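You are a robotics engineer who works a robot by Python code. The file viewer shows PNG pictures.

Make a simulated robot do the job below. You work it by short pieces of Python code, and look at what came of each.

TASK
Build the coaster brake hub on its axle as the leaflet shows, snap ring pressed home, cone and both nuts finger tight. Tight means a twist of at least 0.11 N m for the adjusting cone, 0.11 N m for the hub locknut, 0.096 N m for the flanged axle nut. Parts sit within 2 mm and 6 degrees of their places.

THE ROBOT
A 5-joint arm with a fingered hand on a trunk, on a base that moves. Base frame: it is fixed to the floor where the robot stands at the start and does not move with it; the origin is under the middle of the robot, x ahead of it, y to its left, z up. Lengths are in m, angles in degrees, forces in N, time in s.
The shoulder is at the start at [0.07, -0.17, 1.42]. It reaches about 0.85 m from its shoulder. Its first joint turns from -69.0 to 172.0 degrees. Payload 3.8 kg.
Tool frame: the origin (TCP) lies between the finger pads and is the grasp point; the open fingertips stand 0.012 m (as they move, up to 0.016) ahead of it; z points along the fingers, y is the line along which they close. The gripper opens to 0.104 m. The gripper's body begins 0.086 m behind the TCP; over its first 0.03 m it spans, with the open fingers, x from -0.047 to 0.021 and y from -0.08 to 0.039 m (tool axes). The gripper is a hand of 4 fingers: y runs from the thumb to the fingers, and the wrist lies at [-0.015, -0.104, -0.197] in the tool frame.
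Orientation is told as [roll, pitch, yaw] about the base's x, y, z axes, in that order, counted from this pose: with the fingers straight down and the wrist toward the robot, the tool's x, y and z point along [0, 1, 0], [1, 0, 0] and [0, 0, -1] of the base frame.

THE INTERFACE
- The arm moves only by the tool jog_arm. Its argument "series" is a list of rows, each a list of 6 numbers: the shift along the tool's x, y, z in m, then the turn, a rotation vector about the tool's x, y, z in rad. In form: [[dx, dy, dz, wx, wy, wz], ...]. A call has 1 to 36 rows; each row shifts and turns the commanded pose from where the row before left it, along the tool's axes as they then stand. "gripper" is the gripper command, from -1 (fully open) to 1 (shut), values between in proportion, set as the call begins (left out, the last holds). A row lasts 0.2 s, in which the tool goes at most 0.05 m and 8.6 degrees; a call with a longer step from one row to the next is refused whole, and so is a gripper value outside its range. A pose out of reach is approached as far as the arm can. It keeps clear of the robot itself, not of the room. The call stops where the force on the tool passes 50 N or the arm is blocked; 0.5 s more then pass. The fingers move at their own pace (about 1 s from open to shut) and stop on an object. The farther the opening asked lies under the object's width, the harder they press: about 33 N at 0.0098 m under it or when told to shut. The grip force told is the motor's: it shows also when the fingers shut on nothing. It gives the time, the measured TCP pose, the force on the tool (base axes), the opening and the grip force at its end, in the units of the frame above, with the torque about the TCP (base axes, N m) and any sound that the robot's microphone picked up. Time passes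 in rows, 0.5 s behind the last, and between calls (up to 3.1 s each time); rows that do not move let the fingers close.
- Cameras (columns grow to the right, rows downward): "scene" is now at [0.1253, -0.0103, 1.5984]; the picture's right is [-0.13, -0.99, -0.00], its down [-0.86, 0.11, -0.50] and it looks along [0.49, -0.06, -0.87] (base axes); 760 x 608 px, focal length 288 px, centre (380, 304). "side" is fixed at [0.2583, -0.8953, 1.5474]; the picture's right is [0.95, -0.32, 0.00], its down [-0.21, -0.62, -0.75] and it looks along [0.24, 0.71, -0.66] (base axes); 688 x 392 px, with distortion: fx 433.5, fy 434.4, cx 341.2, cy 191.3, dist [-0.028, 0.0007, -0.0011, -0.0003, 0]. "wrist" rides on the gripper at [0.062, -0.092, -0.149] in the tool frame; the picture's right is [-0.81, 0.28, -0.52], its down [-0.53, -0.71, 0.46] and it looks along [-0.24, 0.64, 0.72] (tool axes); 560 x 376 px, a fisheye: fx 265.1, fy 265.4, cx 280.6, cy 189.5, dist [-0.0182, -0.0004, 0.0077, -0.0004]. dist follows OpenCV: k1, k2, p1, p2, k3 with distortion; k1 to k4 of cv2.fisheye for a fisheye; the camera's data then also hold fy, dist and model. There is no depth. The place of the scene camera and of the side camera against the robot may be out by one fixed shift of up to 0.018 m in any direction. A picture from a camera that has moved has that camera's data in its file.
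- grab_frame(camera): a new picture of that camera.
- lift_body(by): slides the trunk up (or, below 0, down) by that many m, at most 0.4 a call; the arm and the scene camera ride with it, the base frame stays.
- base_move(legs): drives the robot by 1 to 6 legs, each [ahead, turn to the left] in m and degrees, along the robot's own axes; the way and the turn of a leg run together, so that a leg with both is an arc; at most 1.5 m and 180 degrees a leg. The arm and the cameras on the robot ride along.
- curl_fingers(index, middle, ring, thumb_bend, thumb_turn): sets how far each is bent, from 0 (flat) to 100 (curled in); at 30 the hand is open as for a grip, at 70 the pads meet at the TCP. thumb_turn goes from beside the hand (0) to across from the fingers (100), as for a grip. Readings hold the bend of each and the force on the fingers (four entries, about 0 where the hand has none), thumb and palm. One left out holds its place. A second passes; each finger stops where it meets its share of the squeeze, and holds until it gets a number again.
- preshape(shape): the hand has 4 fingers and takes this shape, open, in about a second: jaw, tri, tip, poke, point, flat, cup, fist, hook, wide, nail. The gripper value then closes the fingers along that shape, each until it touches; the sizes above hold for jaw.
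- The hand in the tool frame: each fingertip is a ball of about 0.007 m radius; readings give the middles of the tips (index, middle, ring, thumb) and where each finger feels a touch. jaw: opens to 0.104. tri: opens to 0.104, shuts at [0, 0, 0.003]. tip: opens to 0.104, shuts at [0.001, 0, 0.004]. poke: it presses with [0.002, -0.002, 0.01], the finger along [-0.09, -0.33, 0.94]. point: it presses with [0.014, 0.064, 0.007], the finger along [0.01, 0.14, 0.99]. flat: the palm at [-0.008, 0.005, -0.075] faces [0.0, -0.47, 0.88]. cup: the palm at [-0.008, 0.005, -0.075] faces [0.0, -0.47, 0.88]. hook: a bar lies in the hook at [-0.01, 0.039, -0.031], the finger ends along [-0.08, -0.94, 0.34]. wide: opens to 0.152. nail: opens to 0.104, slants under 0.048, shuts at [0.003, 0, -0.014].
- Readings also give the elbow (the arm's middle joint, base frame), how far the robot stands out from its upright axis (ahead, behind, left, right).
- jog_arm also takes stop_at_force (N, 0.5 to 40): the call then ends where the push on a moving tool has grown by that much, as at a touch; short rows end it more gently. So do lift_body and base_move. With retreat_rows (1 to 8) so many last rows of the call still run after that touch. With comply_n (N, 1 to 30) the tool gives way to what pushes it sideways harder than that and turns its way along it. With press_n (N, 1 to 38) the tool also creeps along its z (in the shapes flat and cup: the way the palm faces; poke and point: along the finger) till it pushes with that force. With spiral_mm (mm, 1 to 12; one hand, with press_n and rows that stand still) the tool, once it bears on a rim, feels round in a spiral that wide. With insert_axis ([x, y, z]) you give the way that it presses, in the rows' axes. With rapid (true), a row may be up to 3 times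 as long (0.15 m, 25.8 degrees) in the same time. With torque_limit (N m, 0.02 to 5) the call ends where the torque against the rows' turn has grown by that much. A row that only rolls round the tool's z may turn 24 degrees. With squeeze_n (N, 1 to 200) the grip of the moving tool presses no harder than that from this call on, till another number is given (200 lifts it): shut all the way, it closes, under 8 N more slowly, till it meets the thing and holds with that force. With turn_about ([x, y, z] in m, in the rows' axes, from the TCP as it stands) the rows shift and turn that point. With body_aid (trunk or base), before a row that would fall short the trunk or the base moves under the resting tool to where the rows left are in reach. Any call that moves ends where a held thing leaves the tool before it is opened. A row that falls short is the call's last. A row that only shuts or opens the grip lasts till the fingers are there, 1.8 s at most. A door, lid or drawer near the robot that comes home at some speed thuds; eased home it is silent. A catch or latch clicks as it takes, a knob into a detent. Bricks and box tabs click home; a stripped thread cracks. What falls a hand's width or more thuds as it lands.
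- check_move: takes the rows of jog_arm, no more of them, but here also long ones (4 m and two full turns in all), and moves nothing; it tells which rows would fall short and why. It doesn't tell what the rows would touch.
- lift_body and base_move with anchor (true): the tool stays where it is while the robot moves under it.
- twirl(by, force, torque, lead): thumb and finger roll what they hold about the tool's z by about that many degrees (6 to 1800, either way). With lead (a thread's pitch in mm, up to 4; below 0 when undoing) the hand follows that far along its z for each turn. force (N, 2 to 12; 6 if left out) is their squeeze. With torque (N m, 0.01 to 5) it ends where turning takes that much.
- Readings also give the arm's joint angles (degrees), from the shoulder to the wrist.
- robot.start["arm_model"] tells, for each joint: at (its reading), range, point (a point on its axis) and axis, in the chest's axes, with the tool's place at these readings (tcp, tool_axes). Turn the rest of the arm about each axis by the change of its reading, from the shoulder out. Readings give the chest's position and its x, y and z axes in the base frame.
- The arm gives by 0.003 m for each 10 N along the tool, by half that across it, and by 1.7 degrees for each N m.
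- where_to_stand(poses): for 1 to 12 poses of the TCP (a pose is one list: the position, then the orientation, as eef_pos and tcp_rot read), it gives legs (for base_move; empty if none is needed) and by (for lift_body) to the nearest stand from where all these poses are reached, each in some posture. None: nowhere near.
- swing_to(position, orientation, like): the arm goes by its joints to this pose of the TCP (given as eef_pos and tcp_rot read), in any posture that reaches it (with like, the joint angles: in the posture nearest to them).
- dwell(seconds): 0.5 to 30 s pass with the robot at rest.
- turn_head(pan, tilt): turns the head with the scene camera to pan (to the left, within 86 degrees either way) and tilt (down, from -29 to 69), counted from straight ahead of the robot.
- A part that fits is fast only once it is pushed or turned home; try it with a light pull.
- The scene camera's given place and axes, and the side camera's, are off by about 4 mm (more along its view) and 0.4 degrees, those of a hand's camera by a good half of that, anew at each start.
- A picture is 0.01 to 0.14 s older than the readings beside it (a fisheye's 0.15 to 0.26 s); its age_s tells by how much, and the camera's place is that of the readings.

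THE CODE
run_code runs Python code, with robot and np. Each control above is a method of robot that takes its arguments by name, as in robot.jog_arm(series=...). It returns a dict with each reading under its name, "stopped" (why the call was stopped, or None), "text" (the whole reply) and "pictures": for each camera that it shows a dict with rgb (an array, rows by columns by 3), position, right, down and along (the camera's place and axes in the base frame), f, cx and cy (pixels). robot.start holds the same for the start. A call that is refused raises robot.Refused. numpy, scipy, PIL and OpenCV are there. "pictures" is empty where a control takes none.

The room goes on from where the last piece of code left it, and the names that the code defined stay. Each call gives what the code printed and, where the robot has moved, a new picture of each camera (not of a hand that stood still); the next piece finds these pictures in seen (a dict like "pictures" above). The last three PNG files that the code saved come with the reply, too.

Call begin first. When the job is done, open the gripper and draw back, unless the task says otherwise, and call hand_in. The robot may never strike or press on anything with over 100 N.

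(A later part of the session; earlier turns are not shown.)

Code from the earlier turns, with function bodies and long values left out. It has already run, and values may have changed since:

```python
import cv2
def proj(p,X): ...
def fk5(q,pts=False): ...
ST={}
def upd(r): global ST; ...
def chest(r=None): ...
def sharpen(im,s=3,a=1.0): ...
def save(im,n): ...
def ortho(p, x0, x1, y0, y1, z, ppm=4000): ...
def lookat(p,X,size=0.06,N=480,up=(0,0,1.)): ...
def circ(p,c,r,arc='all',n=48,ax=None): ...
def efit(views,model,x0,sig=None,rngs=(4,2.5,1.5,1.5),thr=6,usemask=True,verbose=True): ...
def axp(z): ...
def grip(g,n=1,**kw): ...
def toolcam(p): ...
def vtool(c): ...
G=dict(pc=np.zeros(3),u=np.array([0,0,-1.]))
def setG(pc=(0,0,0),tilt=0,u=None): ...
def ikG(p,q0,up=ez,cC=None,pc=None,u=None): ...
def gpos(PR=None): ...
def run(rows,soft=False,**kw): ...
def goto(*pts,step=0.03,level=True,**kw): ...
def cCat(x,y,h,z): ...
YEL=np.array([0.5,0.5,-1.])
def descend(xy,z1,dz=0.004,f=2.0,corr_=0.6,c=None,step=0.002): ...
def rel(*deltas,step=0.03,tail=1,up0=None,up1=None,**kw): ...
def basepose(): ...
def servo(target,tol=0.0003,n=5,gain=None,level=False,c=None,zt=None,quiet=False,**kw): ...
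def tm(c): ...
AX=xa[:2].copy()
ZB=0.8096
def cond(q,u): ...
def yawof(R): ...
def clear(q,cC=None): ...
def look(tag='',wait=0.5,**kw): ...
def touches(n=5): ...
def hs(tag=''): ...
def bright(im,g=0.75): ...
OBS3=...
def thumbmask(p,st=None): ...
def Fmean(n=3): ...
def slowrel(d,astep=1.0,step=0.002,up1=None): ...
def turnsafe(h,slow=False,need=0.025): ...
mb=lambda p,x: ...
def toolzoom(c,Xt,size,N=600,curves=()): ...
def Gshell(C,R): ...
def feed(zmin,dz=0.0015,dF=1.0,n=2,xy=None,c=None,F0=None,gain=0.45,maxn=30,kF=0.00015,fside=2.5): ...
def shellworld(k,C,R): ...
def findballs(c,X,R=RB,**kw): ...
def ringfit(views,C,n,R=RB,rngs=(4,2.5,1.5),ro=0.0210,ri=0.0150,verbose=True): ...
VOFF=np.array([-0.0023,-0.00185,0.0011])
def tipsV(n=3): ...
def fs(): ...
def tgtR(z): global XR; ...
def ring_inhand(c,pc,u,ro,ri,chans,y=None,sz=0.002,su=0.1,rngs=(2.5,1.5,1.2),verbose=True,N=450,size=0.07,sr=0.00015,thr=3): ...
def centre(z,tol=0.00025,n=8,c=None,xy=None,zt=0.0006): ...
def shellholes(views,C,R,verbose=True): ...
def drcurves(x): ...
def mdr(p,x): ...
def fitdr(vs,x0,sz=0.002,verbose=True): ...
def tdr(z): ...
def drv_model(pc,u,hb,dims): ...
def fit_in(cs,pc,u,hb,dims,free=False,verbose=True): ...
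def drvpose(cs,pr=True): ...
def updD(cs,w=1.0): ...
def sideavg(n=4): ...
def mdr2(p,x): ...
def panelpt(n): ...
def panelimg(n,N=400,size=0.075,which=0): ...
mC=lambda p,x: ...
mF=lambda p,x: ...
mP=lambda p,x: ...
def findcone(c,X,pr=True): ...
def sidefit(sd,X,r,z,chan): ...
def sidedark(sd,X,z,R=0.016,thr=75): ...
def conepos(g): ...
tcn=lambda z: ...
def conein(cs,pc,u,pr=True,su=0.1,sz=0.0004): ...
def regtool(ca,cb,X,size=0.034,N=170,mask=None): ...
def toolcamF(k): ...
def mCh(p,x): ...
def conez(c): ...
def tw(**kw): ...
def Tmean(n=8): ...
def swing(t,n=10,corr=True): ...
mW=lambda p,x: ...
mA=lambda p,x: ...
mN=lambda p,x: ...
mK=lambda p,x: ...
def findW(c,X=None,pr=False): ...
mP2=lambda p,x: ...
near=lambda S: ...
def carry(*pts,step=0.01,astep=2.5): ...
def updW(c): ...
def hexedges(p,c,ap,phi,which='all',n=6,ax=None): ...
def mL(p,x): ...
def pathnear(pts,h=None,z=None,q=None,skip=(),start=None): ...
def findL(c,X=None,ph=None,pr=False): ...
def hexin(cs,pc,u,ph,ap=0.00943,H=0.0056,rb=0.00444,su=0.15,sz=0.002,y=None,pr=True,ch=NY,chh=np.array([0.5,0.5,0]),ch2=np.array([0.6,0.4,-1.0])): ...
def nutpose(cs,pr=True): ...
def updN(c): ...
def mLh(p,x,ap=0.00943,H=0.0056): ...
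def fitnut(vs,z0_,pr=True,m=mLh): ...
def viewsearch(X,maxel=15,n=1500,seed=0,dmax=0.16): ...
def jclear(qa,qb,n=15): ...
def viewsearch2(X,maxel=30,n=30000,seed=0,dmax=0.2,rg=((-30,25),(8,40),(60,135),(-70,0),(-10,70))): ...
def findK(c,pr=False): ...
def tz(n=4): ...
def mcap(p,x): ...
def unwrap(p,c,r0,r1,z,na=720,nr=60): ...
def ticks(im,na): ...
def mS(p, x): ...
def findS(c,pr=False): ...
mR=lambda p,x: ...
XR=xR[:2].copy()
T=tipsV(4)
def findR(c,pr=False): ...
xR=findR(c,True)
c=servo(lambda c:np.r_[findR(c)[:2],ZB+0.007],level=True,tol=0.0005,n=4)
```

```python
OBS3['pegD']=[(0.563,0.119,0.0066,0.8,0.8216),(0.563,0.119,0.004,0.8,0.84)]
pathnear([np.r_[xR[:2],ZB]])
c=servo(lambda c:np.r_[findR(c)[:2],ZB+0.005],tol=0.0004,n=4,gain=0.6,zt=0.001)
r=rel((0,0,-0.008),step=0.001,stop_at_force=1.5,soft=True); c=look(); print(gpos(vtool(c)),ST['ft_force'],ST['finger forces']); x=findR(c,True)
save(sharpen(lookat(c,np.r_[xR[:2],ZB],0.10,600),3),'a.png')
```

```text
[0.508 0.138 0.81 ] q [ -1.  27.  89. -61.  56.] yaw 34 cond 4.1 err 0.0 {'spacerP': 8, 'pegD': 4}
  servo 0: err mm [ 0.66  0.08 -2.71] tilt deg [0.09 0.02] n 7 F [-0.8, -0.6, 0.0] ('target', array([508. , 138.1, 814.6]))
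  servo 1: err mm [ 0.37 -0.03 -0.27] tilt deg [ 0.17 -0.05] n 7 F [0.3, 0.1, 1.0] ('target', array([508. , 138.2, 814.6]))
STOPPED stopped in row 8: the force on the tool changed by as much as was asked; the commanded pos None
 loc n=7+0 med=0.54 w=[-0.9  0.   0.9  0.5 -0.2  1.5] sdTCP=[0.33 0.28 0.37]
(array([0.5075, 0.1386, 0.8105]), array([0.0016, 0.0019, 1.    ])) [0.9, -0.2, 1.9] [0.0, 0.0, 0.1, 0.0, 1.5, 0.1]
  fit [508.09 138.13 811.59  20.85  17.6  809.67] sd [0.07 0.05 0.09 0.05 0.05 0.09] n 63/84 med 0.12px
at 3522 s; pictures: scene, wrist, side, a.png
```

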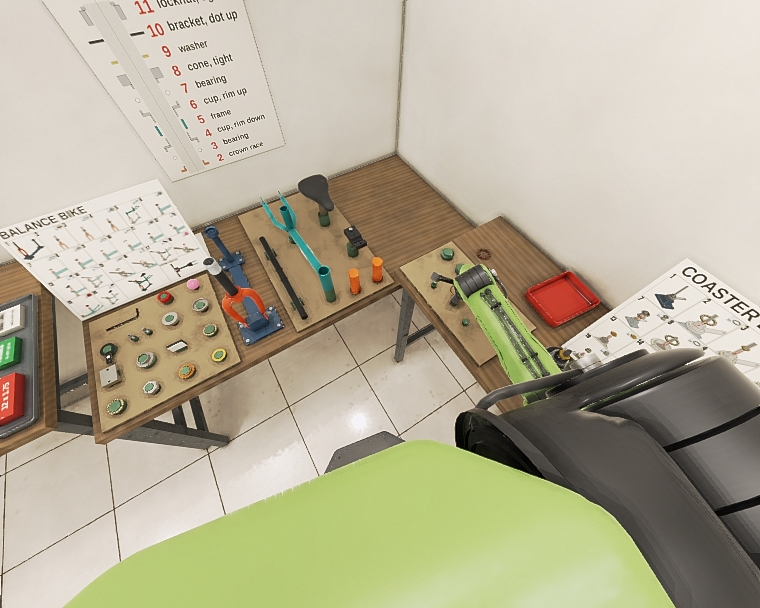

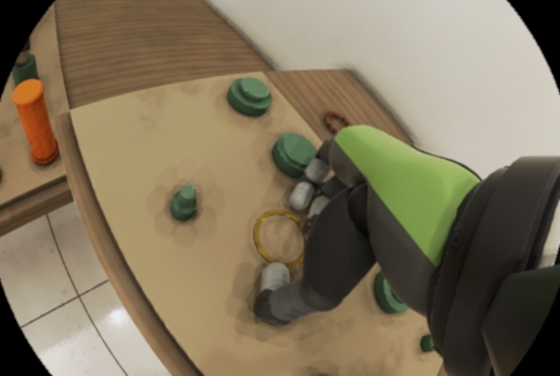

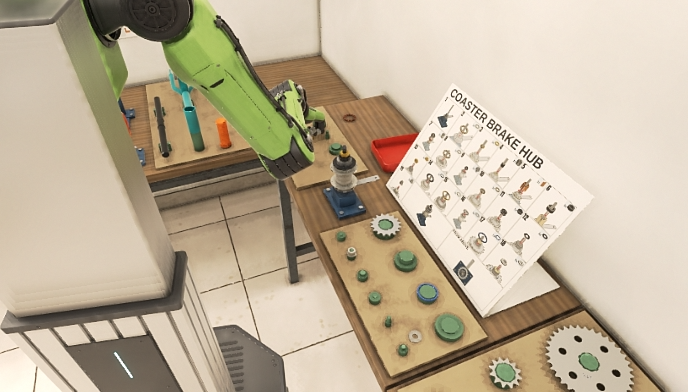

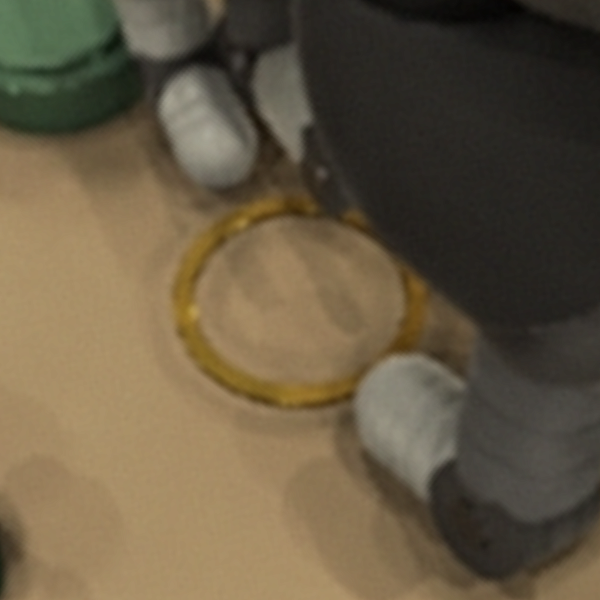

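```python
hs('touch')
run([[0]*6]*6,press_n=3); hs('pressed'); print(ST['finger forces'],ST['ft_force'],np.round((np.array(ST['fingertips'])+VOFF)*1000,1)[[0,3]])
```

```text
touch open 0.0464 ff 0.0 1.5 touch [None, [-1.4, -26.3, -5.1]] q [ -1.  27.  88. -61.  56.]
pressed open 0.0453 ff 0.1 3.4 touch [None, [-2.2, -25.8, -5.9]] q [ -1.  27.  88. -61.  56.]
[0.1, 0.0, 0.0, 0.0, 3.4, 0.1] [0.8, 0.6, 3.0] [[ -1.3  27.8 -12.4]
 [ -1.2 -33.2 -14.9]]
at 3523 s; pictures: scene, wrist, side
```

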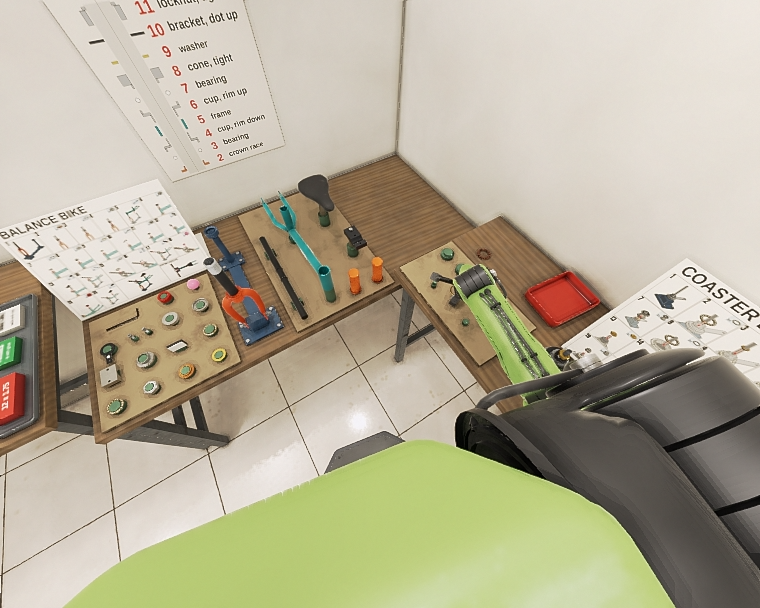

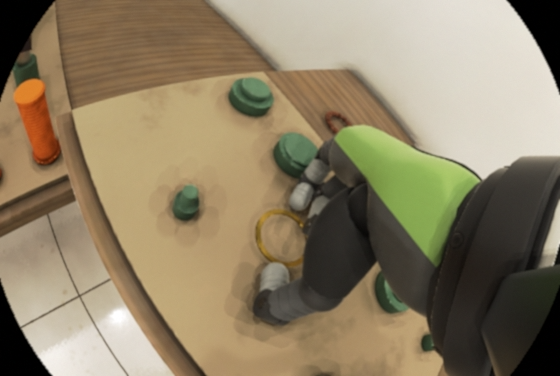

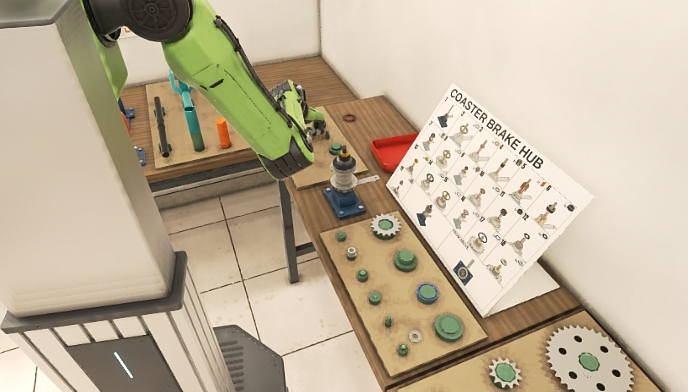

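```python
rel((0,0,0.004),step=0.002)
setG((-0.0007,-0.0022,-0.006),u=(np.sin(np.radians(4)),-0.023,-1))
c=servo(lambda c:np.r_[findR(c)[:2],ZB+0.004],tol=0.0004,n=4,level=True,zt=0.001)
r=rel((0,0,-0.007),step=0.001,stop_at_force=1.5,soft=True); c=look(); print(gpos(vtool(c))); hs('touch')
run([[0]*6]*6,press_n=3); hs('pressed'); c=look(); print(gpos(vtool(c)));  x=findR(c,True)
```

```text
servo 0: err mm [ 0.93 -0.07  0.28] tilt deg [-1.07 -0.74] n 7 F [-0.3, -0.9, -0.2] ('target', array([507.9, 138.1, 813.6]))
  servo 1: err mm [ 0.1  -0.64  0.64] tilt deg [ 0.14 -0.12] n 7 F [-0.6, 0.2, -0.6] ('target', array([507.7, 138. , 813.6]))
  servo 2: err mm [ 0.38  0.29 -0.08] tilt deg [ 0.1  -0.17] n 7 F [0.5, 0.1, -0.3] ('target', array([507.6, 138.1, 813.6]))
  servo 3: err mm [-0.32 -0.67 -0.05] tilt deg [ 0.04 -0.16] n 7 F [-1.1, 0.0, 0.8] ('target', array([507.7, 138. , 813.6]))
  servo 4: err mm [-0.21  0.25  0.61] tilt deg [ 0.13 -0.01] n 7 F [-0.5, 0.4, -0.1] ('target', array([508. , 138.8, 813.6]))
STOPPED stopped in row 6: the force on the tool changed by as much as was asked; the commanded pos None
 loc n=7+0 med=0.54 w=[-0.7  1.1  1.   1.4  0.7  1.6] sdTCP=[0.32 0.26 0.37]
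(array([0.5078, 0.1381, 0.8109]), array([-0.0016, -0.0027,  1.    ]))
touch open 0.0441 ff 1.2 0.0 touch [[5.1, 27.0, -5.5], None] q [ -0.  27.  88. -63.  58.]
pressed open 0.0445 ff 2.4 0.0 touch [[3.4, 26.7, -6.5], None] q [ -0.  27.  88. -63.  58.]
 loc n=7+0 med=0.28 w=[-0.7  1.3  0.8  1.4  0.9  1.2] sdTCP=[0.32 0.25 0.36]
(array([0.5076, 0.138 , 0.8106]), array([-0.0012, -0.0043,  0.9999]))
  fit [507.76 137.96 811.6   20.86  17.59 809.65] sd [0.07 0.06 0.09 0.06 0.05 0.09] n 60/84 med 0.18px
at 3533 s; pictures: scene, wrist, side
```

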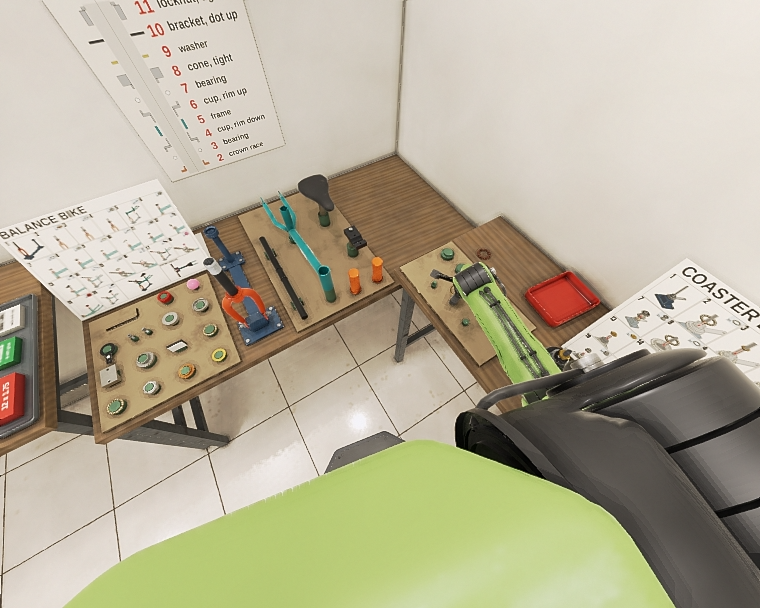

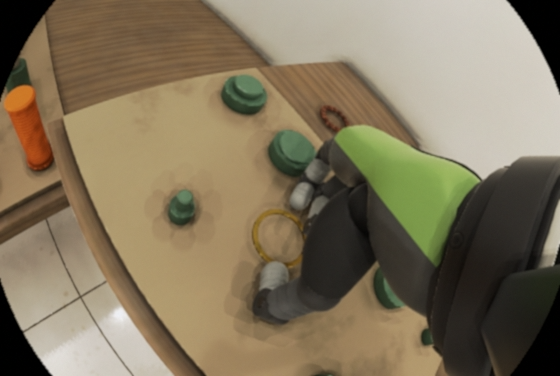

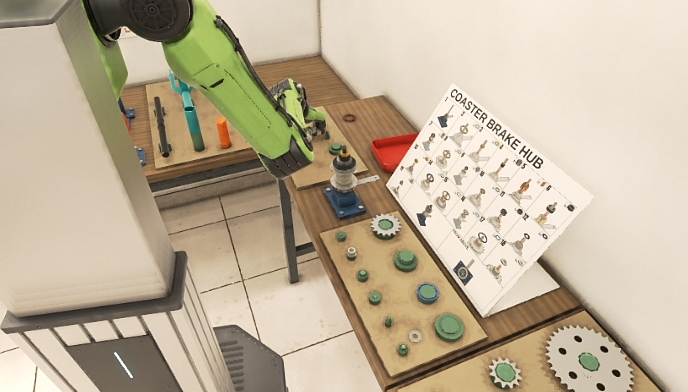

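```python
rel((0,0,0.003),step=0.002)
setG((-0.0007,-0.0022,-0.006),u=(np.sin(np.radians(3.5)),-0.011,-1))
c=servo(lambda c:np.r_[findR(c)[:2],ZB+0.0035],tol=0.0005,n=3,level=True,zt=0.001)
r=rel((0,0,-0.007),step=0.001,stop_at_force=1.5,soft=True); hs('touch')
run([[0]*6]*6,press_n=3.5); hs('pressed'); c=look(); print(gpos(vtool(c)));  x=findR(c,True)
```

```text
servo 0: err mm [1.47 0.28 1.41] tilt deg [ 0.89 -0.2 ] n 7 F [0.1, 0.6, 0.6] ('target', array([507.7, 138.2, 813.1]))
  servo 1: err mm [-0.06  0.06 -0.26] tilt deg [ 0.01 -0.1 ] n 7 F [0.8, -0.4, 0.0] ('target', array([507.5, 138. , 813.1]))
STOPPED stopped in row 6: the force on the tool changed by as much as was asked; the commanded pos None
touch open 0.0458 ff 1.6 0.0 touch [[5.5, 27.2, -6.1], None] q [ -1.  27.  88. -62.  56.]
pressed open 0.0459 ff 1.4 1.3 touch [[5.8, 27.2, -6.1], [-2.0, -25.2, -6.4]] q [ -1.  27.  88. -62.  56.]
 loc n=7+0 med=0.32 w=[ 0.3  0.5  0.6  0.8 -0.8  0.4] sdTCP=[0.32 0.26 0.36]
(array([0.5072, 0.1384, 0.8101]), array([-0.0002, -0.0037,  0.9998]))
  fit [507.86 138.01 811.6   20.83  17.61 809.65] sd [0.07 0.06 0.09 0.06 0.05 0.09] n 62/84 med 0.15px
at 3539 s; pictures: scene, wrist, side
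```

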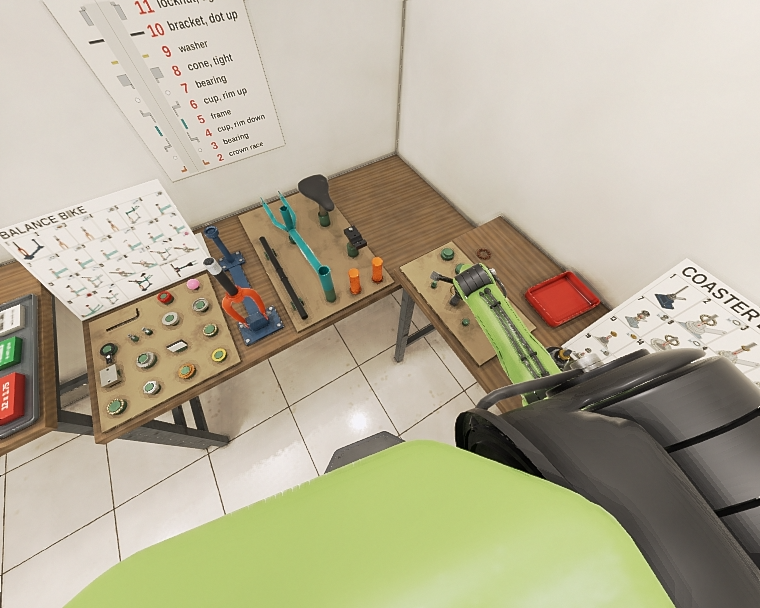

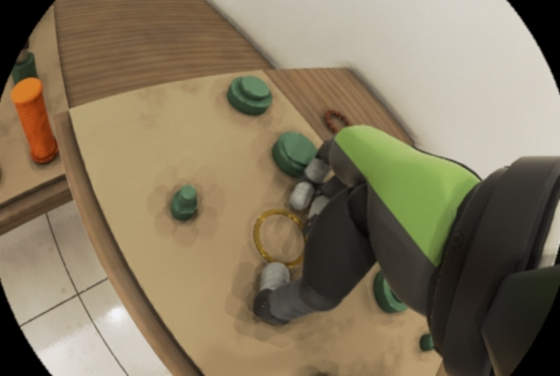

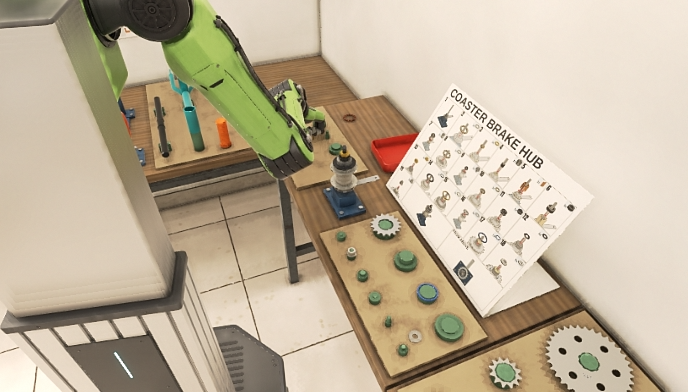

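```python
run([[0]*6]*10,gripper=0.85,squeeze_n=5,press_n=3); hs('shut')
slowrel((0,0,0.003),step=0.001); hs('up3')
slowrel((0,0,0.003),step=0.001); hs('up6')
c=look(); print(touches(4))
RC=(np.array([0,0,1.]),np.array([0,0,-1.]))
cc,uu,im=ring_inhand(c,(-0.0007,-0.0022,-0.0075),G['u'],0.0208,0.0175,RC,su=0.2)
save(np.hstack([sharpen(lookat(c,gpos(vtool(c))[0],0.08,450),3),im]),'a.png')
```

```text
shut open 0.034 ff 7.5 6.3 touch [[0.9, 20.7, -6.8], [1.1, -22.1, -6.4]] q [ -1.  27.  88. -62.  56.]
up3 open 0.0335 ff 5.2 5.0 touch [[0.6, 19.7, -6.8], [1.2, -21.9, -7.5]] q [ -1.  27.  88. -63.  56.]
up6 open 0.0335 ff 5.2 5.0 touch [[0.0, 20.1, -7.3], [1.4, -22.4, -7.5]] q [ -1.  27.  89. -63.  56.]
 loc n=10+6 med=0.80 w=[ 0.3 -1.2  0.7  1.2  0.7  0.4] sdTCP=[0.1  0.13 0.15]
(array([-0.3, 20. , -6.7]), array([  1.2, -21.8,  -7.2]), array([-0.2, -0. , -0.2]))
  ring pc [-0.77 -2.59 -6.24] u [ 0.145 -0.056 -0.988] dr [ 0.12 -0.2 ]
at 3547 s; pictures: scene, wrist, side, a.png
```

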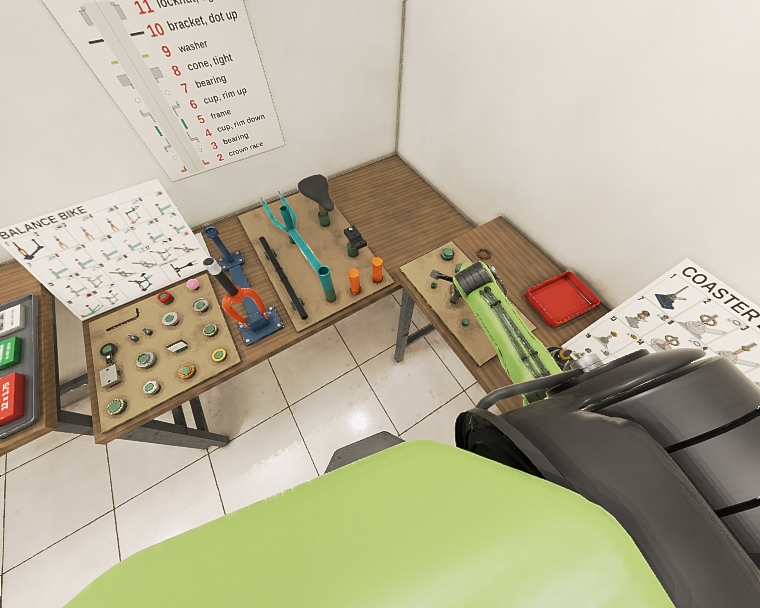

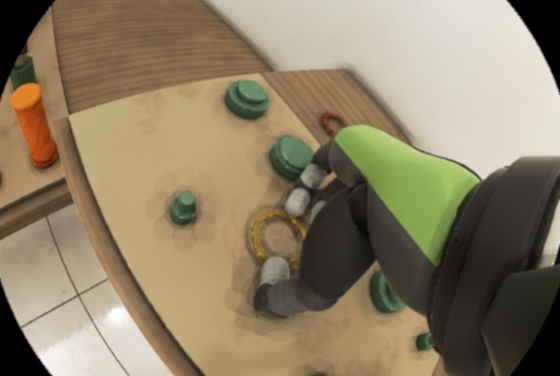

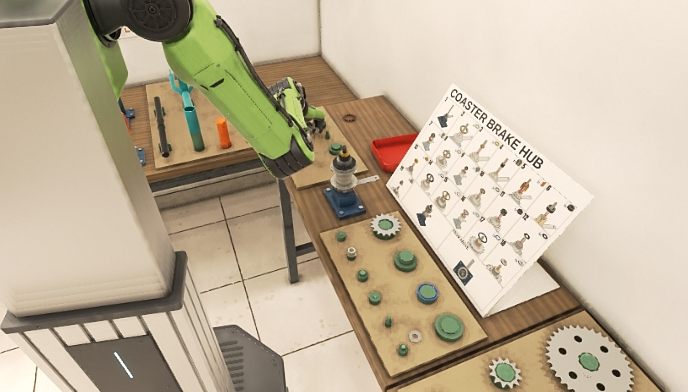

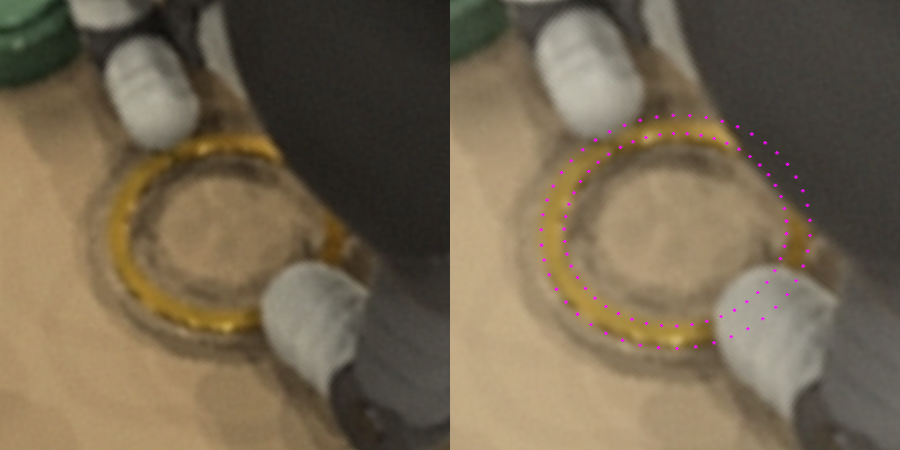

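```python
def thick_inhand(c,pc,u,ro,ri,th,ch,y=None,sy=0.0003,sz=0.002,sux=0.2,suy=0.02,rngs=(2.5,1.5,1.2),verbose=True,N=450,size=0.07,thr=3,tips=True):
    """ring with thickness in the hand; pc = middle; ch = channel that grows going from the ring to the background"""
    tc=toolcam(c); M=thumbmask(c).copy()
    if tips:
        for t,rr in zip(np.array(c['raw']['st']['fingertips'])+VOFF,(0.0078,0.0078,0.0078,0.009)):
            uv=proj(tc,t[None])[0]; cv2.circle(M,(int(round(uv[0])),int(round(uv[1]))),int(np.ceil(rr/np.linalg.norm(t-tc['position'])*265)),0,-1)
    tc['mask']=M; pc=np.array(pc,float); u=np.array(u,float); u=u/-u[2]
    if y is not None: pc[1]=y
    def PU(x): uu=u+np.array([x[3]*100,x[4]*100,0]); return pc+x[:3],uu/np.linalg.norm(uu)
    def m(p,x):
        a,n=PU(x); t=a+n*th/2; b=a-n*th/2
        return [(circ(p,t,ro+x[5],(95,265),64,n),ch),(circ(p,b,ro+x[5],(-85,85),64,n),ch),(circ(p,t,ri-x[5],(-85,85),64,n),-ch),(circ(p,b,ri-x[5],(95,265),64,n),-ch)]
    x=efit([tc],m,np.zeros(6),sig=[0.002,sy,sz,sux/100,suy/100,0.0002],rngs=rngs,thr=thr,verbose=False); cc,uu=PU(x)
    if verbose: print('  ring pc',np.round(cc*1000,2),'u',np.round(uu,3),'dr',round(x[5]*1000,2))
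    return cc,uu,toolzoom(c,cc,size,N,[cv[0] for cv,ch_ in m(tc,x)])
BLU=np.array([0,0,1.])
fitR=lambda c,**kw:thick_inhand(c,(-0.001,-0.0027,-0.0065),(0.08,0.012,-1),0.0207,0.01765,0.002,BLU,**kw)
a=fitR(c)
robot.dwell(seconds=15); c=look(verbose=False); b=fitR(c); hs()
rel((0,0,0.012),(0,0,-0.008),(-0.012,-0.008,0),(0.012,0.008,0),(0,0,0.008),(0,0,-0.008),step=0.012); c=look(verbose=False); d=fitR(c); hs()
save(np.hstack([a[2],b[2],d[2]]),'a.png')
```

```text
  ring pc [-0.74 -2.78 -5.55] u [ 0.089  0.    -0.996] dr 0.15
  ring pc [-0.73 -2.68 -5.44] u [ 0.088  0.001 -0.996] dr 0.11
 open 0.0335 ff 5.2 4.9 touch [[-0.8, 20.2, -6.5], [0.4, -21.9, -7.2]] q [ -1.  27.  89. -63.  56.]
  ring pc [-0.64 -2.78 -5.63] u [ 0.087 -0.001 -0.996] dr 0.11
 open 0.0335 ff 5.1 5.0 touch [[0.0, 19.6, -6.9], [0.7, -21.2, -6.9]] q [ -1.  28.  90. -64.  57.]
at 3565 s; pictures: scene, wrist, side, a.png
```

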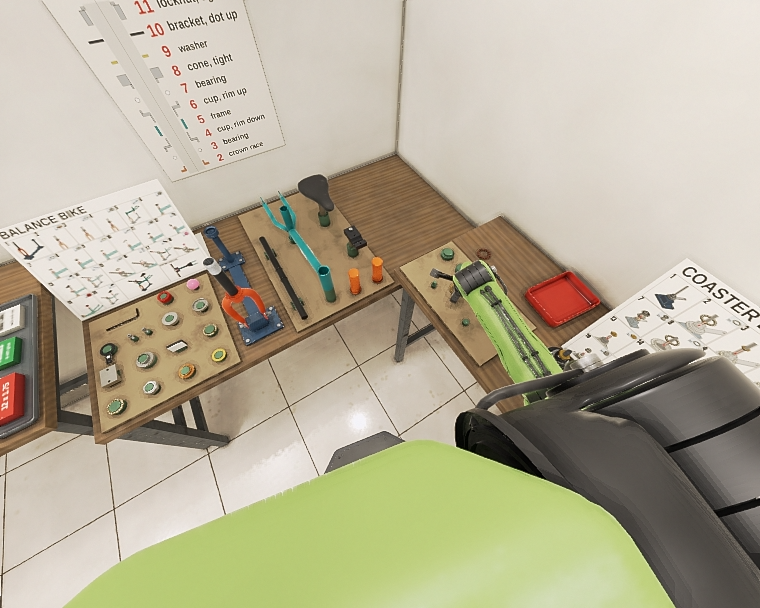

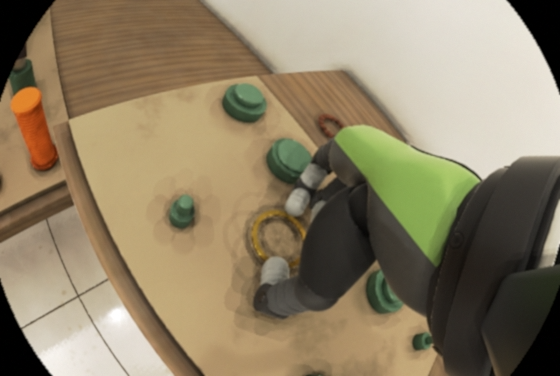

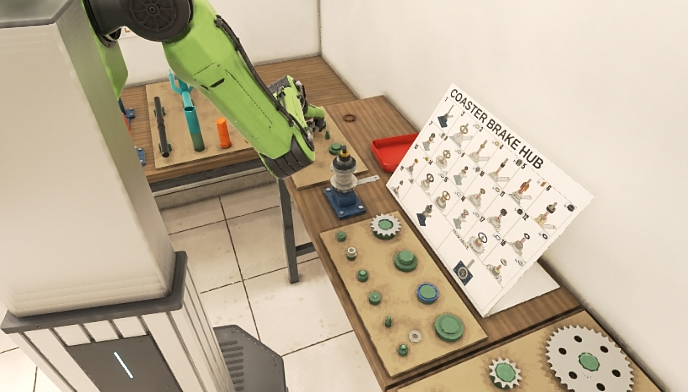

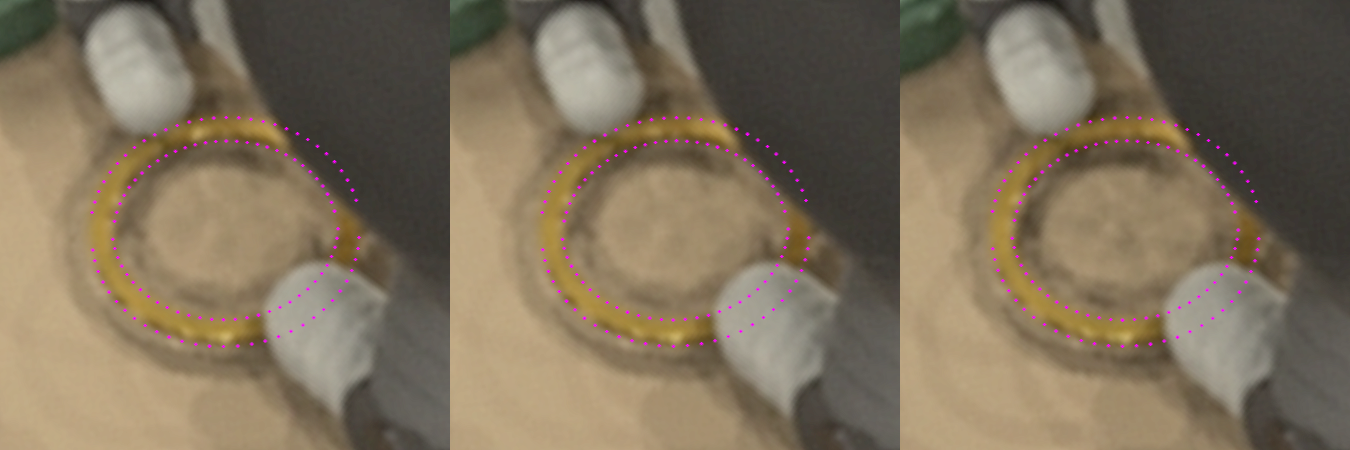

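```python
setG((-0.0007,-0.0027,-0.0055),u=(0.088,0.004,-1))
bx,by,bh=basepose()
def rotb(X,dh):
    a=np.radians(dh); d=np.array(X[:2])-[bx,by]; return np.r_[[bx,by]+np.array([[np.cos(a),-np.sin(a)],[np.sin(a),np.cos(a)]])@d,X[2]]
for h in (42,50,58):
  for z in (1.38,1.42):
    print(h,z); 
    q,e=ikG(axp(0.99),np.array([-3,15,130,-91,24.]),cC=cCat(bx,by,h,z)); q2,e2=ikG(axp(0.926),q,cC=cCat(bx,by,h,z))
    print(np.round(q),round(e,4),round(cond(q,G['u']),1),np.round(q2),round(e2,4),round(cond(q2,G['u']),1),round(yawof(cCat(bx,by,h,z)[1]@fk5(q2)[1])),{k:round(v,3) for k,v in clear(q2,cCat(bx,by,h,z)).items() if v<0.05})
X=np.array([0.46,0.10,0.975]); print([np.round(rotb(X,d),3) for d in (0,-10,-20,-30,-39)])
pathnear([(0.505,0.135,0.86),(0.48,0.11,0.93),X])
```

```text
42 1.38
[ -4.  15. 128. -89.  33.] 0.0 3.6 [ -9.  14. 119. -74.  31.] 0.0 3.4 19 {'axle': np.float64(0.003)}
42 1.42
[ -8.  14. 123. -80.  32.] 0.0 3.5 [-10.  13. 112. -66.  29.] 0.0 3.3 21 {'axle': np.float64(0.003)}
50 1.38
[-11.  27. 132. -92.  55.] 0.0 4.2 [-16.  25. 122. -75.  50.] 0.0 3.9 15 {'axle': np.float64(0.003)}
50 1.42
[-14.  26. 126. -81.  52.] 0.0 4.1 [-17.  23. 115. -65.  46.] 0.0 3.7 19 {'axle': np.float64(0.003)}
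58 1.38
[-17.  37. 134. -99.  80.] 0.0 5.5 [-24.  37. 124. -76.  71.] 0.0 4.9 11 {'axle': np.float64(0.003)}
58 1.42
[-23.  37. 128. -84.  75.] 0.0 5.2 [-26.  34. 117. -64.  64.] 0.0 4.4 18 {'axle': np.float64(0.003)}
[array([0.46 , 0.1  , 0.975]), array([0.517, 0.023, 0.975]), array([ 0.559, -0.064,  0.975]), array([ 0.586, -0.156,  0.975]), array([ 0.596, -0.242,  0.975])]
[0.505 0.135 0.86 ] q [ -2.  30.  99. -73.  63.] yaw 27 cond 4.1 err 0.0 {'spacerP': 12, 'pegD': 8}
[0.48 0.11 0.93] q [ -3.  33. 116. -92.  70.] yaw 21 cond 4.2 err 0.0 {}
[0.46  0.1   0.975] q [  -1.   33.  125. -104.   71.] yaw 18 cond 4.3 err 0.0 {}
at 3565 s; pictures: none, as the robot has not moved
```

```python
carry((0.506,0.136,0.85),step=0.006); c=look(verbose=False); fitR(c); hs()
carry((0.48,0.11,0.93),X,step=0.008); c=look(verbose=False); fitR(c); hs()
r=upd(robot.lift_body(by=float(1.40-chest()[0][2]),stop_at_force=25)); print(r['stopped'],gpos()); hs()
turnsafe(42.5,slow=True); print(basepose(),gpos()); hs()
c=look(); a=fitR(c); save(a[2],'a.png')
```

```text
ring pc [-0.64 -2.78 -5.76] u [ 0.077 -0.009 -0.997] dr 0.0
 open 0.0335 ff 5.1 5.0 touch [[-0.1, 20.2, -6.6], [1.0, -21.6, -7.1]] q [ -2.  29.  97. -71.  61.]
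  ring pc [-0.38 -3.03 -6.33] u [ 0.077 -0.002 -0.997] dr -0.12
 open 0.0335 ff 5.1 5.1 touch [[-0.2, 20.5, -6.7], [0.5, -21.6, -6.3]] q [  -1.   33.  125. -104.   71.]
None (array([0.4595, 0.1001, 1.0349]), array([-0.003 , -0.0005,  1.    ]))
 open 0.0335 ff 5.0 5.0 touch [[0.3, 20.3, -7.0], [1.5, -22.2, -7.2]] q [  -1.   33.  125. -104.   71.]
turn clear 0.068
(np.float64(0.0451), np.float64(-0.2635), np.float64(42.244012660076315)) (array([ 0.5947, -0.2442,  1.0349]), array([-0.0049,  0.0005,  1.    ]))
 open 0.0335 ff 5.1 4.9 touch [[-0.4, 20.2, -6.4], [0.7, -22.3, -6.8]] q [  -1.   33.  125. -104.   71.]
 loc n=130+0 med=0.43 w=[-0.9 -0.4  0.1  2.1  1.4  1.3] sdTCP=[0.15 0.14 0.08]
  ring pc [-0.69 -2.55 -5.6 ] u [ 0.078 -0.01  -0.997] dr -0.3
at 3582 s; pictures: scene, wrist, side, a.png
```

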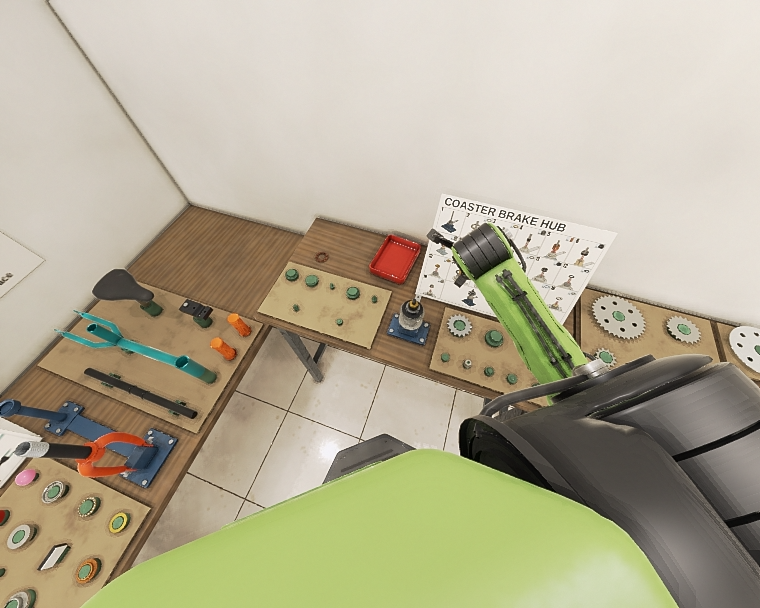

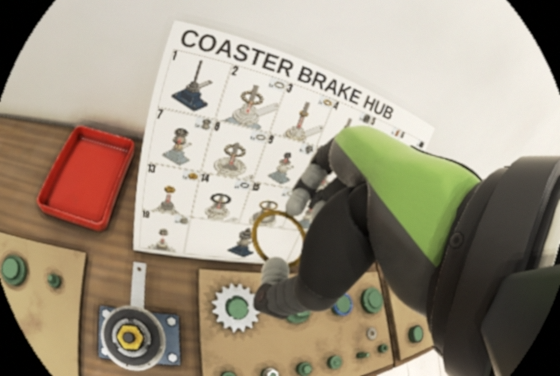

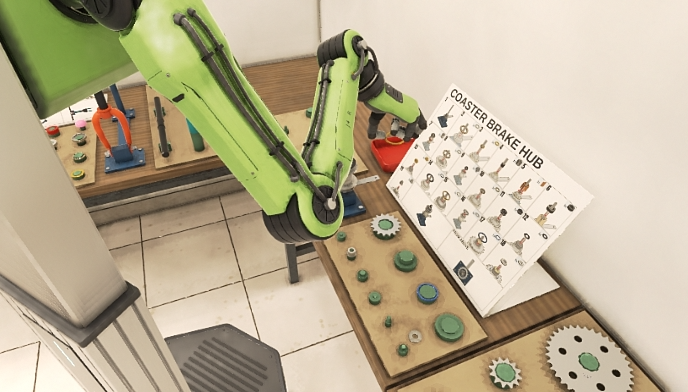

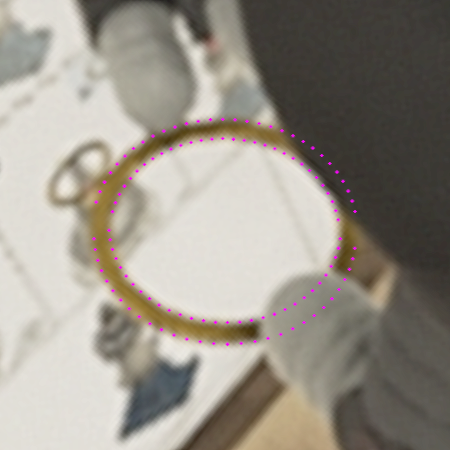

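```python
cTop=c
setG((-0.0007,-0.0027,-0.0056),u=(0.082,0.0,-1))
carry((0.535,-0.16,1.015),axp(0.99),step=0.008)
c=servo(axp(0.98),tol=0.0005,n=3,level=True); fitR(c); hs()
c=descend(AX,0.941,dz=0.008,f=2.0,c=c); a=fitR(c); hs()
save(np.hstack([a[2],sharpen(bright(lookat(c,axp(0.937),0.07,450),0.6),3)]),'a.png')
```

```text
servo 0: err mm [ -1.8   -2.56 -11.74] tilt deg [ 0.36 -0.31] n 44 F [-0.1, 0.3, 0.5] 
  servo 1: err mm [-0.36  0.35 -0.79] tilt deg [-0.15 -0.19] n 45 F [-0.4, -0.8, 0.8] 
  ring pc [-1.09 -2.63 -7.15] u [ 0.05   0.031 -0.998] dr -0.31
 open 0.0346 ff 6.7 6.6 touch [[-0.2, 19.0, -7.1], [-0.1, -20.6, -7.6]] q [ -7.  15. 124. -82.  33.]
  z 972.7 xy err [-0.49 -0.2 ] F [-0.2, 0.5, 0.0] ff [6.6, 0.0, 0.1, 0.0, 6.5, 0.0] open 0.0346
  z 963.7 xy err [0.25 0.04] F [-0.3, 1.5, -0.4] ff [6.7, 0.0, 0.0, 0.1, 6.6, 0.0] open 0.0346
  z 956.3 xy err [0.44 0.05] F [0.1, -0.4, 0.8] ff [6.8, 0.0, 0.1, 0.1, 6.6, 0.0] open 0.0346
  z 948.4 xy err [ 0.13 -0.21] F [-0.8, 0.0, 0.3] ff [6.7, 0.0, 0.1, 0.0, 6.6, 0.1] open 0.0346
  z 942.0 xy err [-0.04 -0.38] F [0.3, -0.2, -0.4] ff [6.7, 0.0, 0.1, 0.1, 6.5, 0.1] open 0.0346
  z 940.9 xy err [-0.13 -0.22] F [0.5, -0.2, 0.2] ff [6.7, 0.0, 0.0, 0.0, 6.4, 0.0] open 0.0346
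  ring pc [-1.24 -2.63 -7.48] u [ 0.021  0.031 -0.999] dr -0.28
 open 0.0346 ff 6.7 6.4 touch [[0.0, 20.0, -6.9], [-0.1, -20.5, -6.6]] q [ -9.  14. 118. -74.  31.]
at 3599 s; pictures: scene, wrist, side, a.png
```

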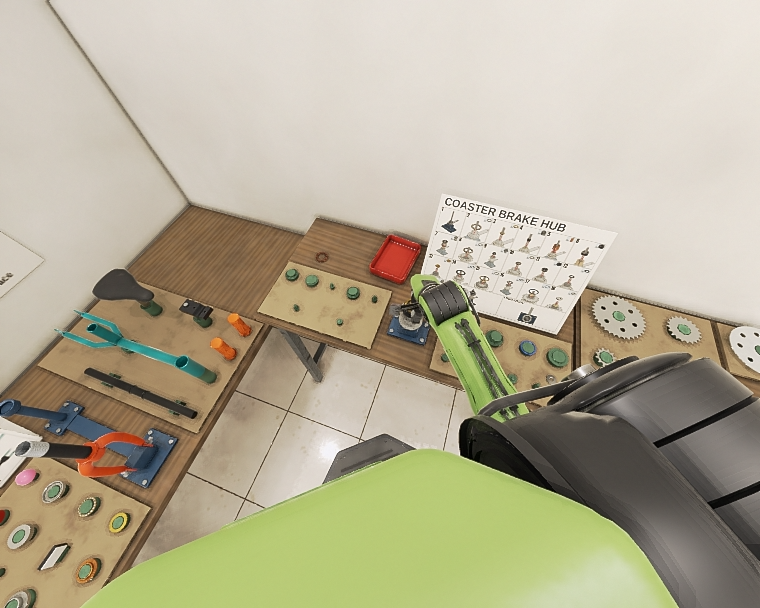

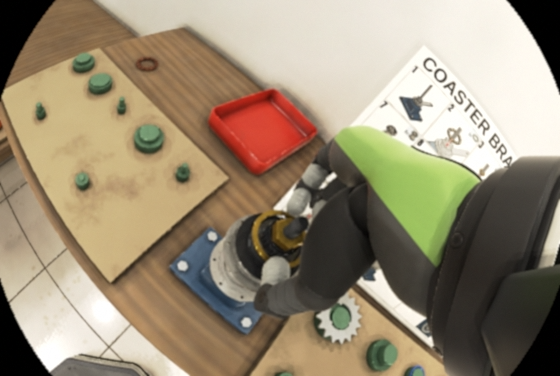

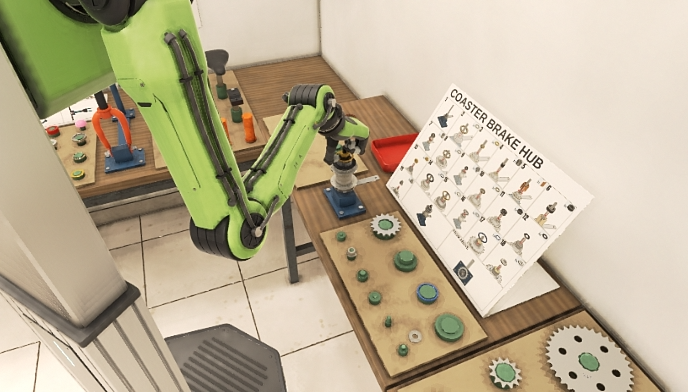

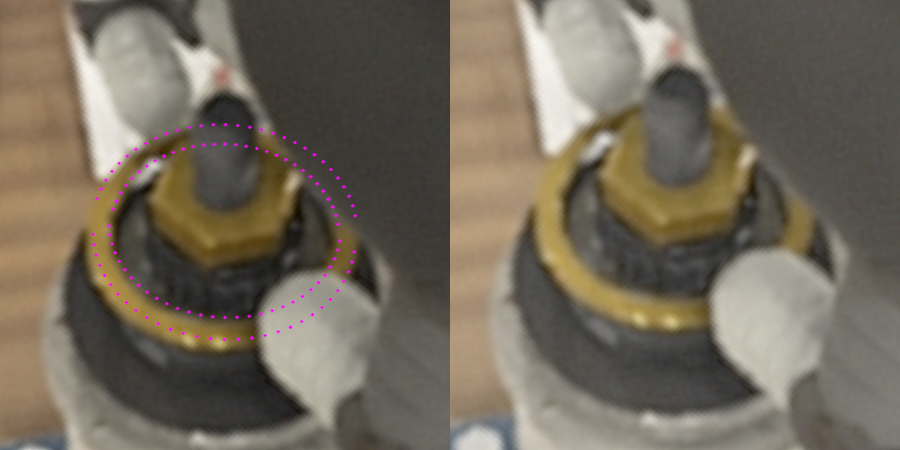

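```python
print(touches(6))
fitR=lambda c,**kw:thick_inhand(c,(-0.001,-0.0025,-0.006),(0.08,0.005,-1),0.0207,0.01765,0.002,-YEL,**kw)
a=fitR(c); b=fitR(look(verbose=False)); fitR(cTop)
save(np.hstack([a[2],b[2]]),'a.png')
```

```text
(array([ 0. , 19.9, -6.9]), array([  0. , -21.1,  -7. ]), array([ 0.1, -0. ,  0.1]))
  ring pc [-0.91 -2.6  -6.42] u [ 0.096  0.006 -0.995] dr 0.06
  ring pc [-0.43 -2.57 -6.63] u [ 0.065 -0.01  -0.998] dr -0.0
  ring pc [-0.51 -2.43 -5.3 ] u [ 0.073 -0.002 -0.997] dr -0.43
at 3602 s; pictures: scene, wrist, side, a.png
```

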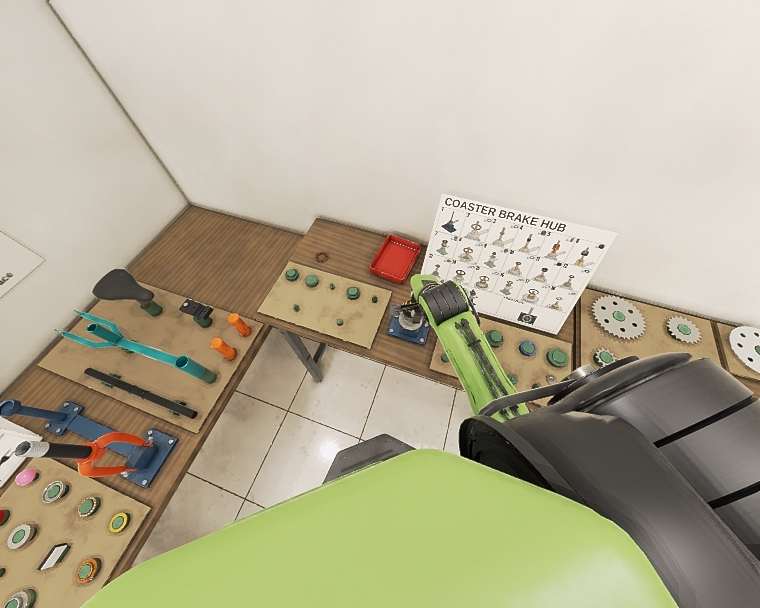

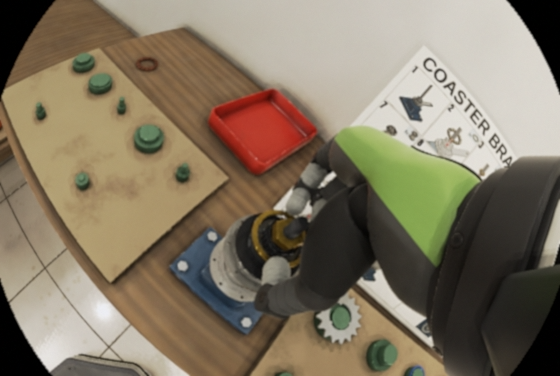

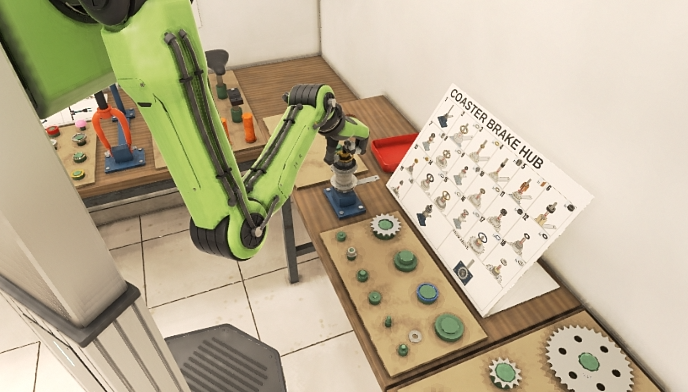

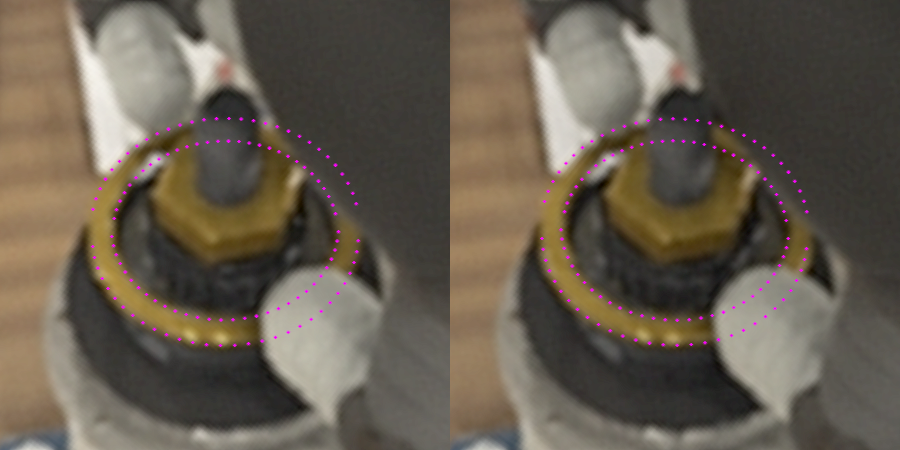

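```python
setG((-0.0007,-0.0025,-0.0064),u=(0.082,0.0,-1))
c=centre(0.9385,tol=0.00025,zt=0.0008); F0=Fmean(6)
c=feed(0.9275,dz=0.001,dF=0.8,F0=F0,c=c,n=2)
a=fitR(c); hs()
save(np.hstack([a[2],sharpen(bright(lookat(c,axp(0.932),0.07,450),0.6),3)]),'a.png')
```

```text
centred in 8 err [ 0.27 -0.26  0.29] tilt [-0.07 -0.2 ] F [-0.1, 0.4, 1.0] ff 4.1 3.8
  z 937.14 off axis [ 0.2  -0.78] dF [0.12 0.1  0.34] ff 3.9 3.9 0.0347
  z 936.94 off axis [-0.06  0.04] dF [-0.02 -0.11 -0.2 ] ff 4.0 3.8 0.0347
  z 935.87 off axis [-0.06 -0.06] dF [ 0.08 -0.04  0.44] ff 4.0 4.0 0.0347
  z 934.97 off axis [ 0.07 -0.07] dF [-0.19 -0.09  0.3 ] ff 3.9 3.9 0.0347
  z 933.56 off axis [-0.16  0.51] dF [ 0.38 -0.79  0.55] ff 4.2 4.0 0.0347
  z 932.40 off axis [-0.08  0.4 ] dF [ 0.4  -0.76  0.33] ff 4.3 4.0 0.0347
  z 931.35 off axis [-0.44 -0.35] dF [ 0.08 -0.37  0.59] ff 5.0 4.8 0.0344
  z 930.27 off axis [-0.79 -0.2 ] dF [ 1.02 -0.79  1.16] ff 5.1 4.9 0.0343
  ring pc [-0.06 -2.41 -7.01] u [ 0.06   0.013 -0.998] dr 0.17
 open 0.0343 ff 5.1 4.9 touch [[-0.7, 21.0, -7.4], [0.3, -20.1, -6.3]] q [-10.  14. 116. -71.  30.]
at 3627 s; pictures: scene, wrist, side, a.png
```

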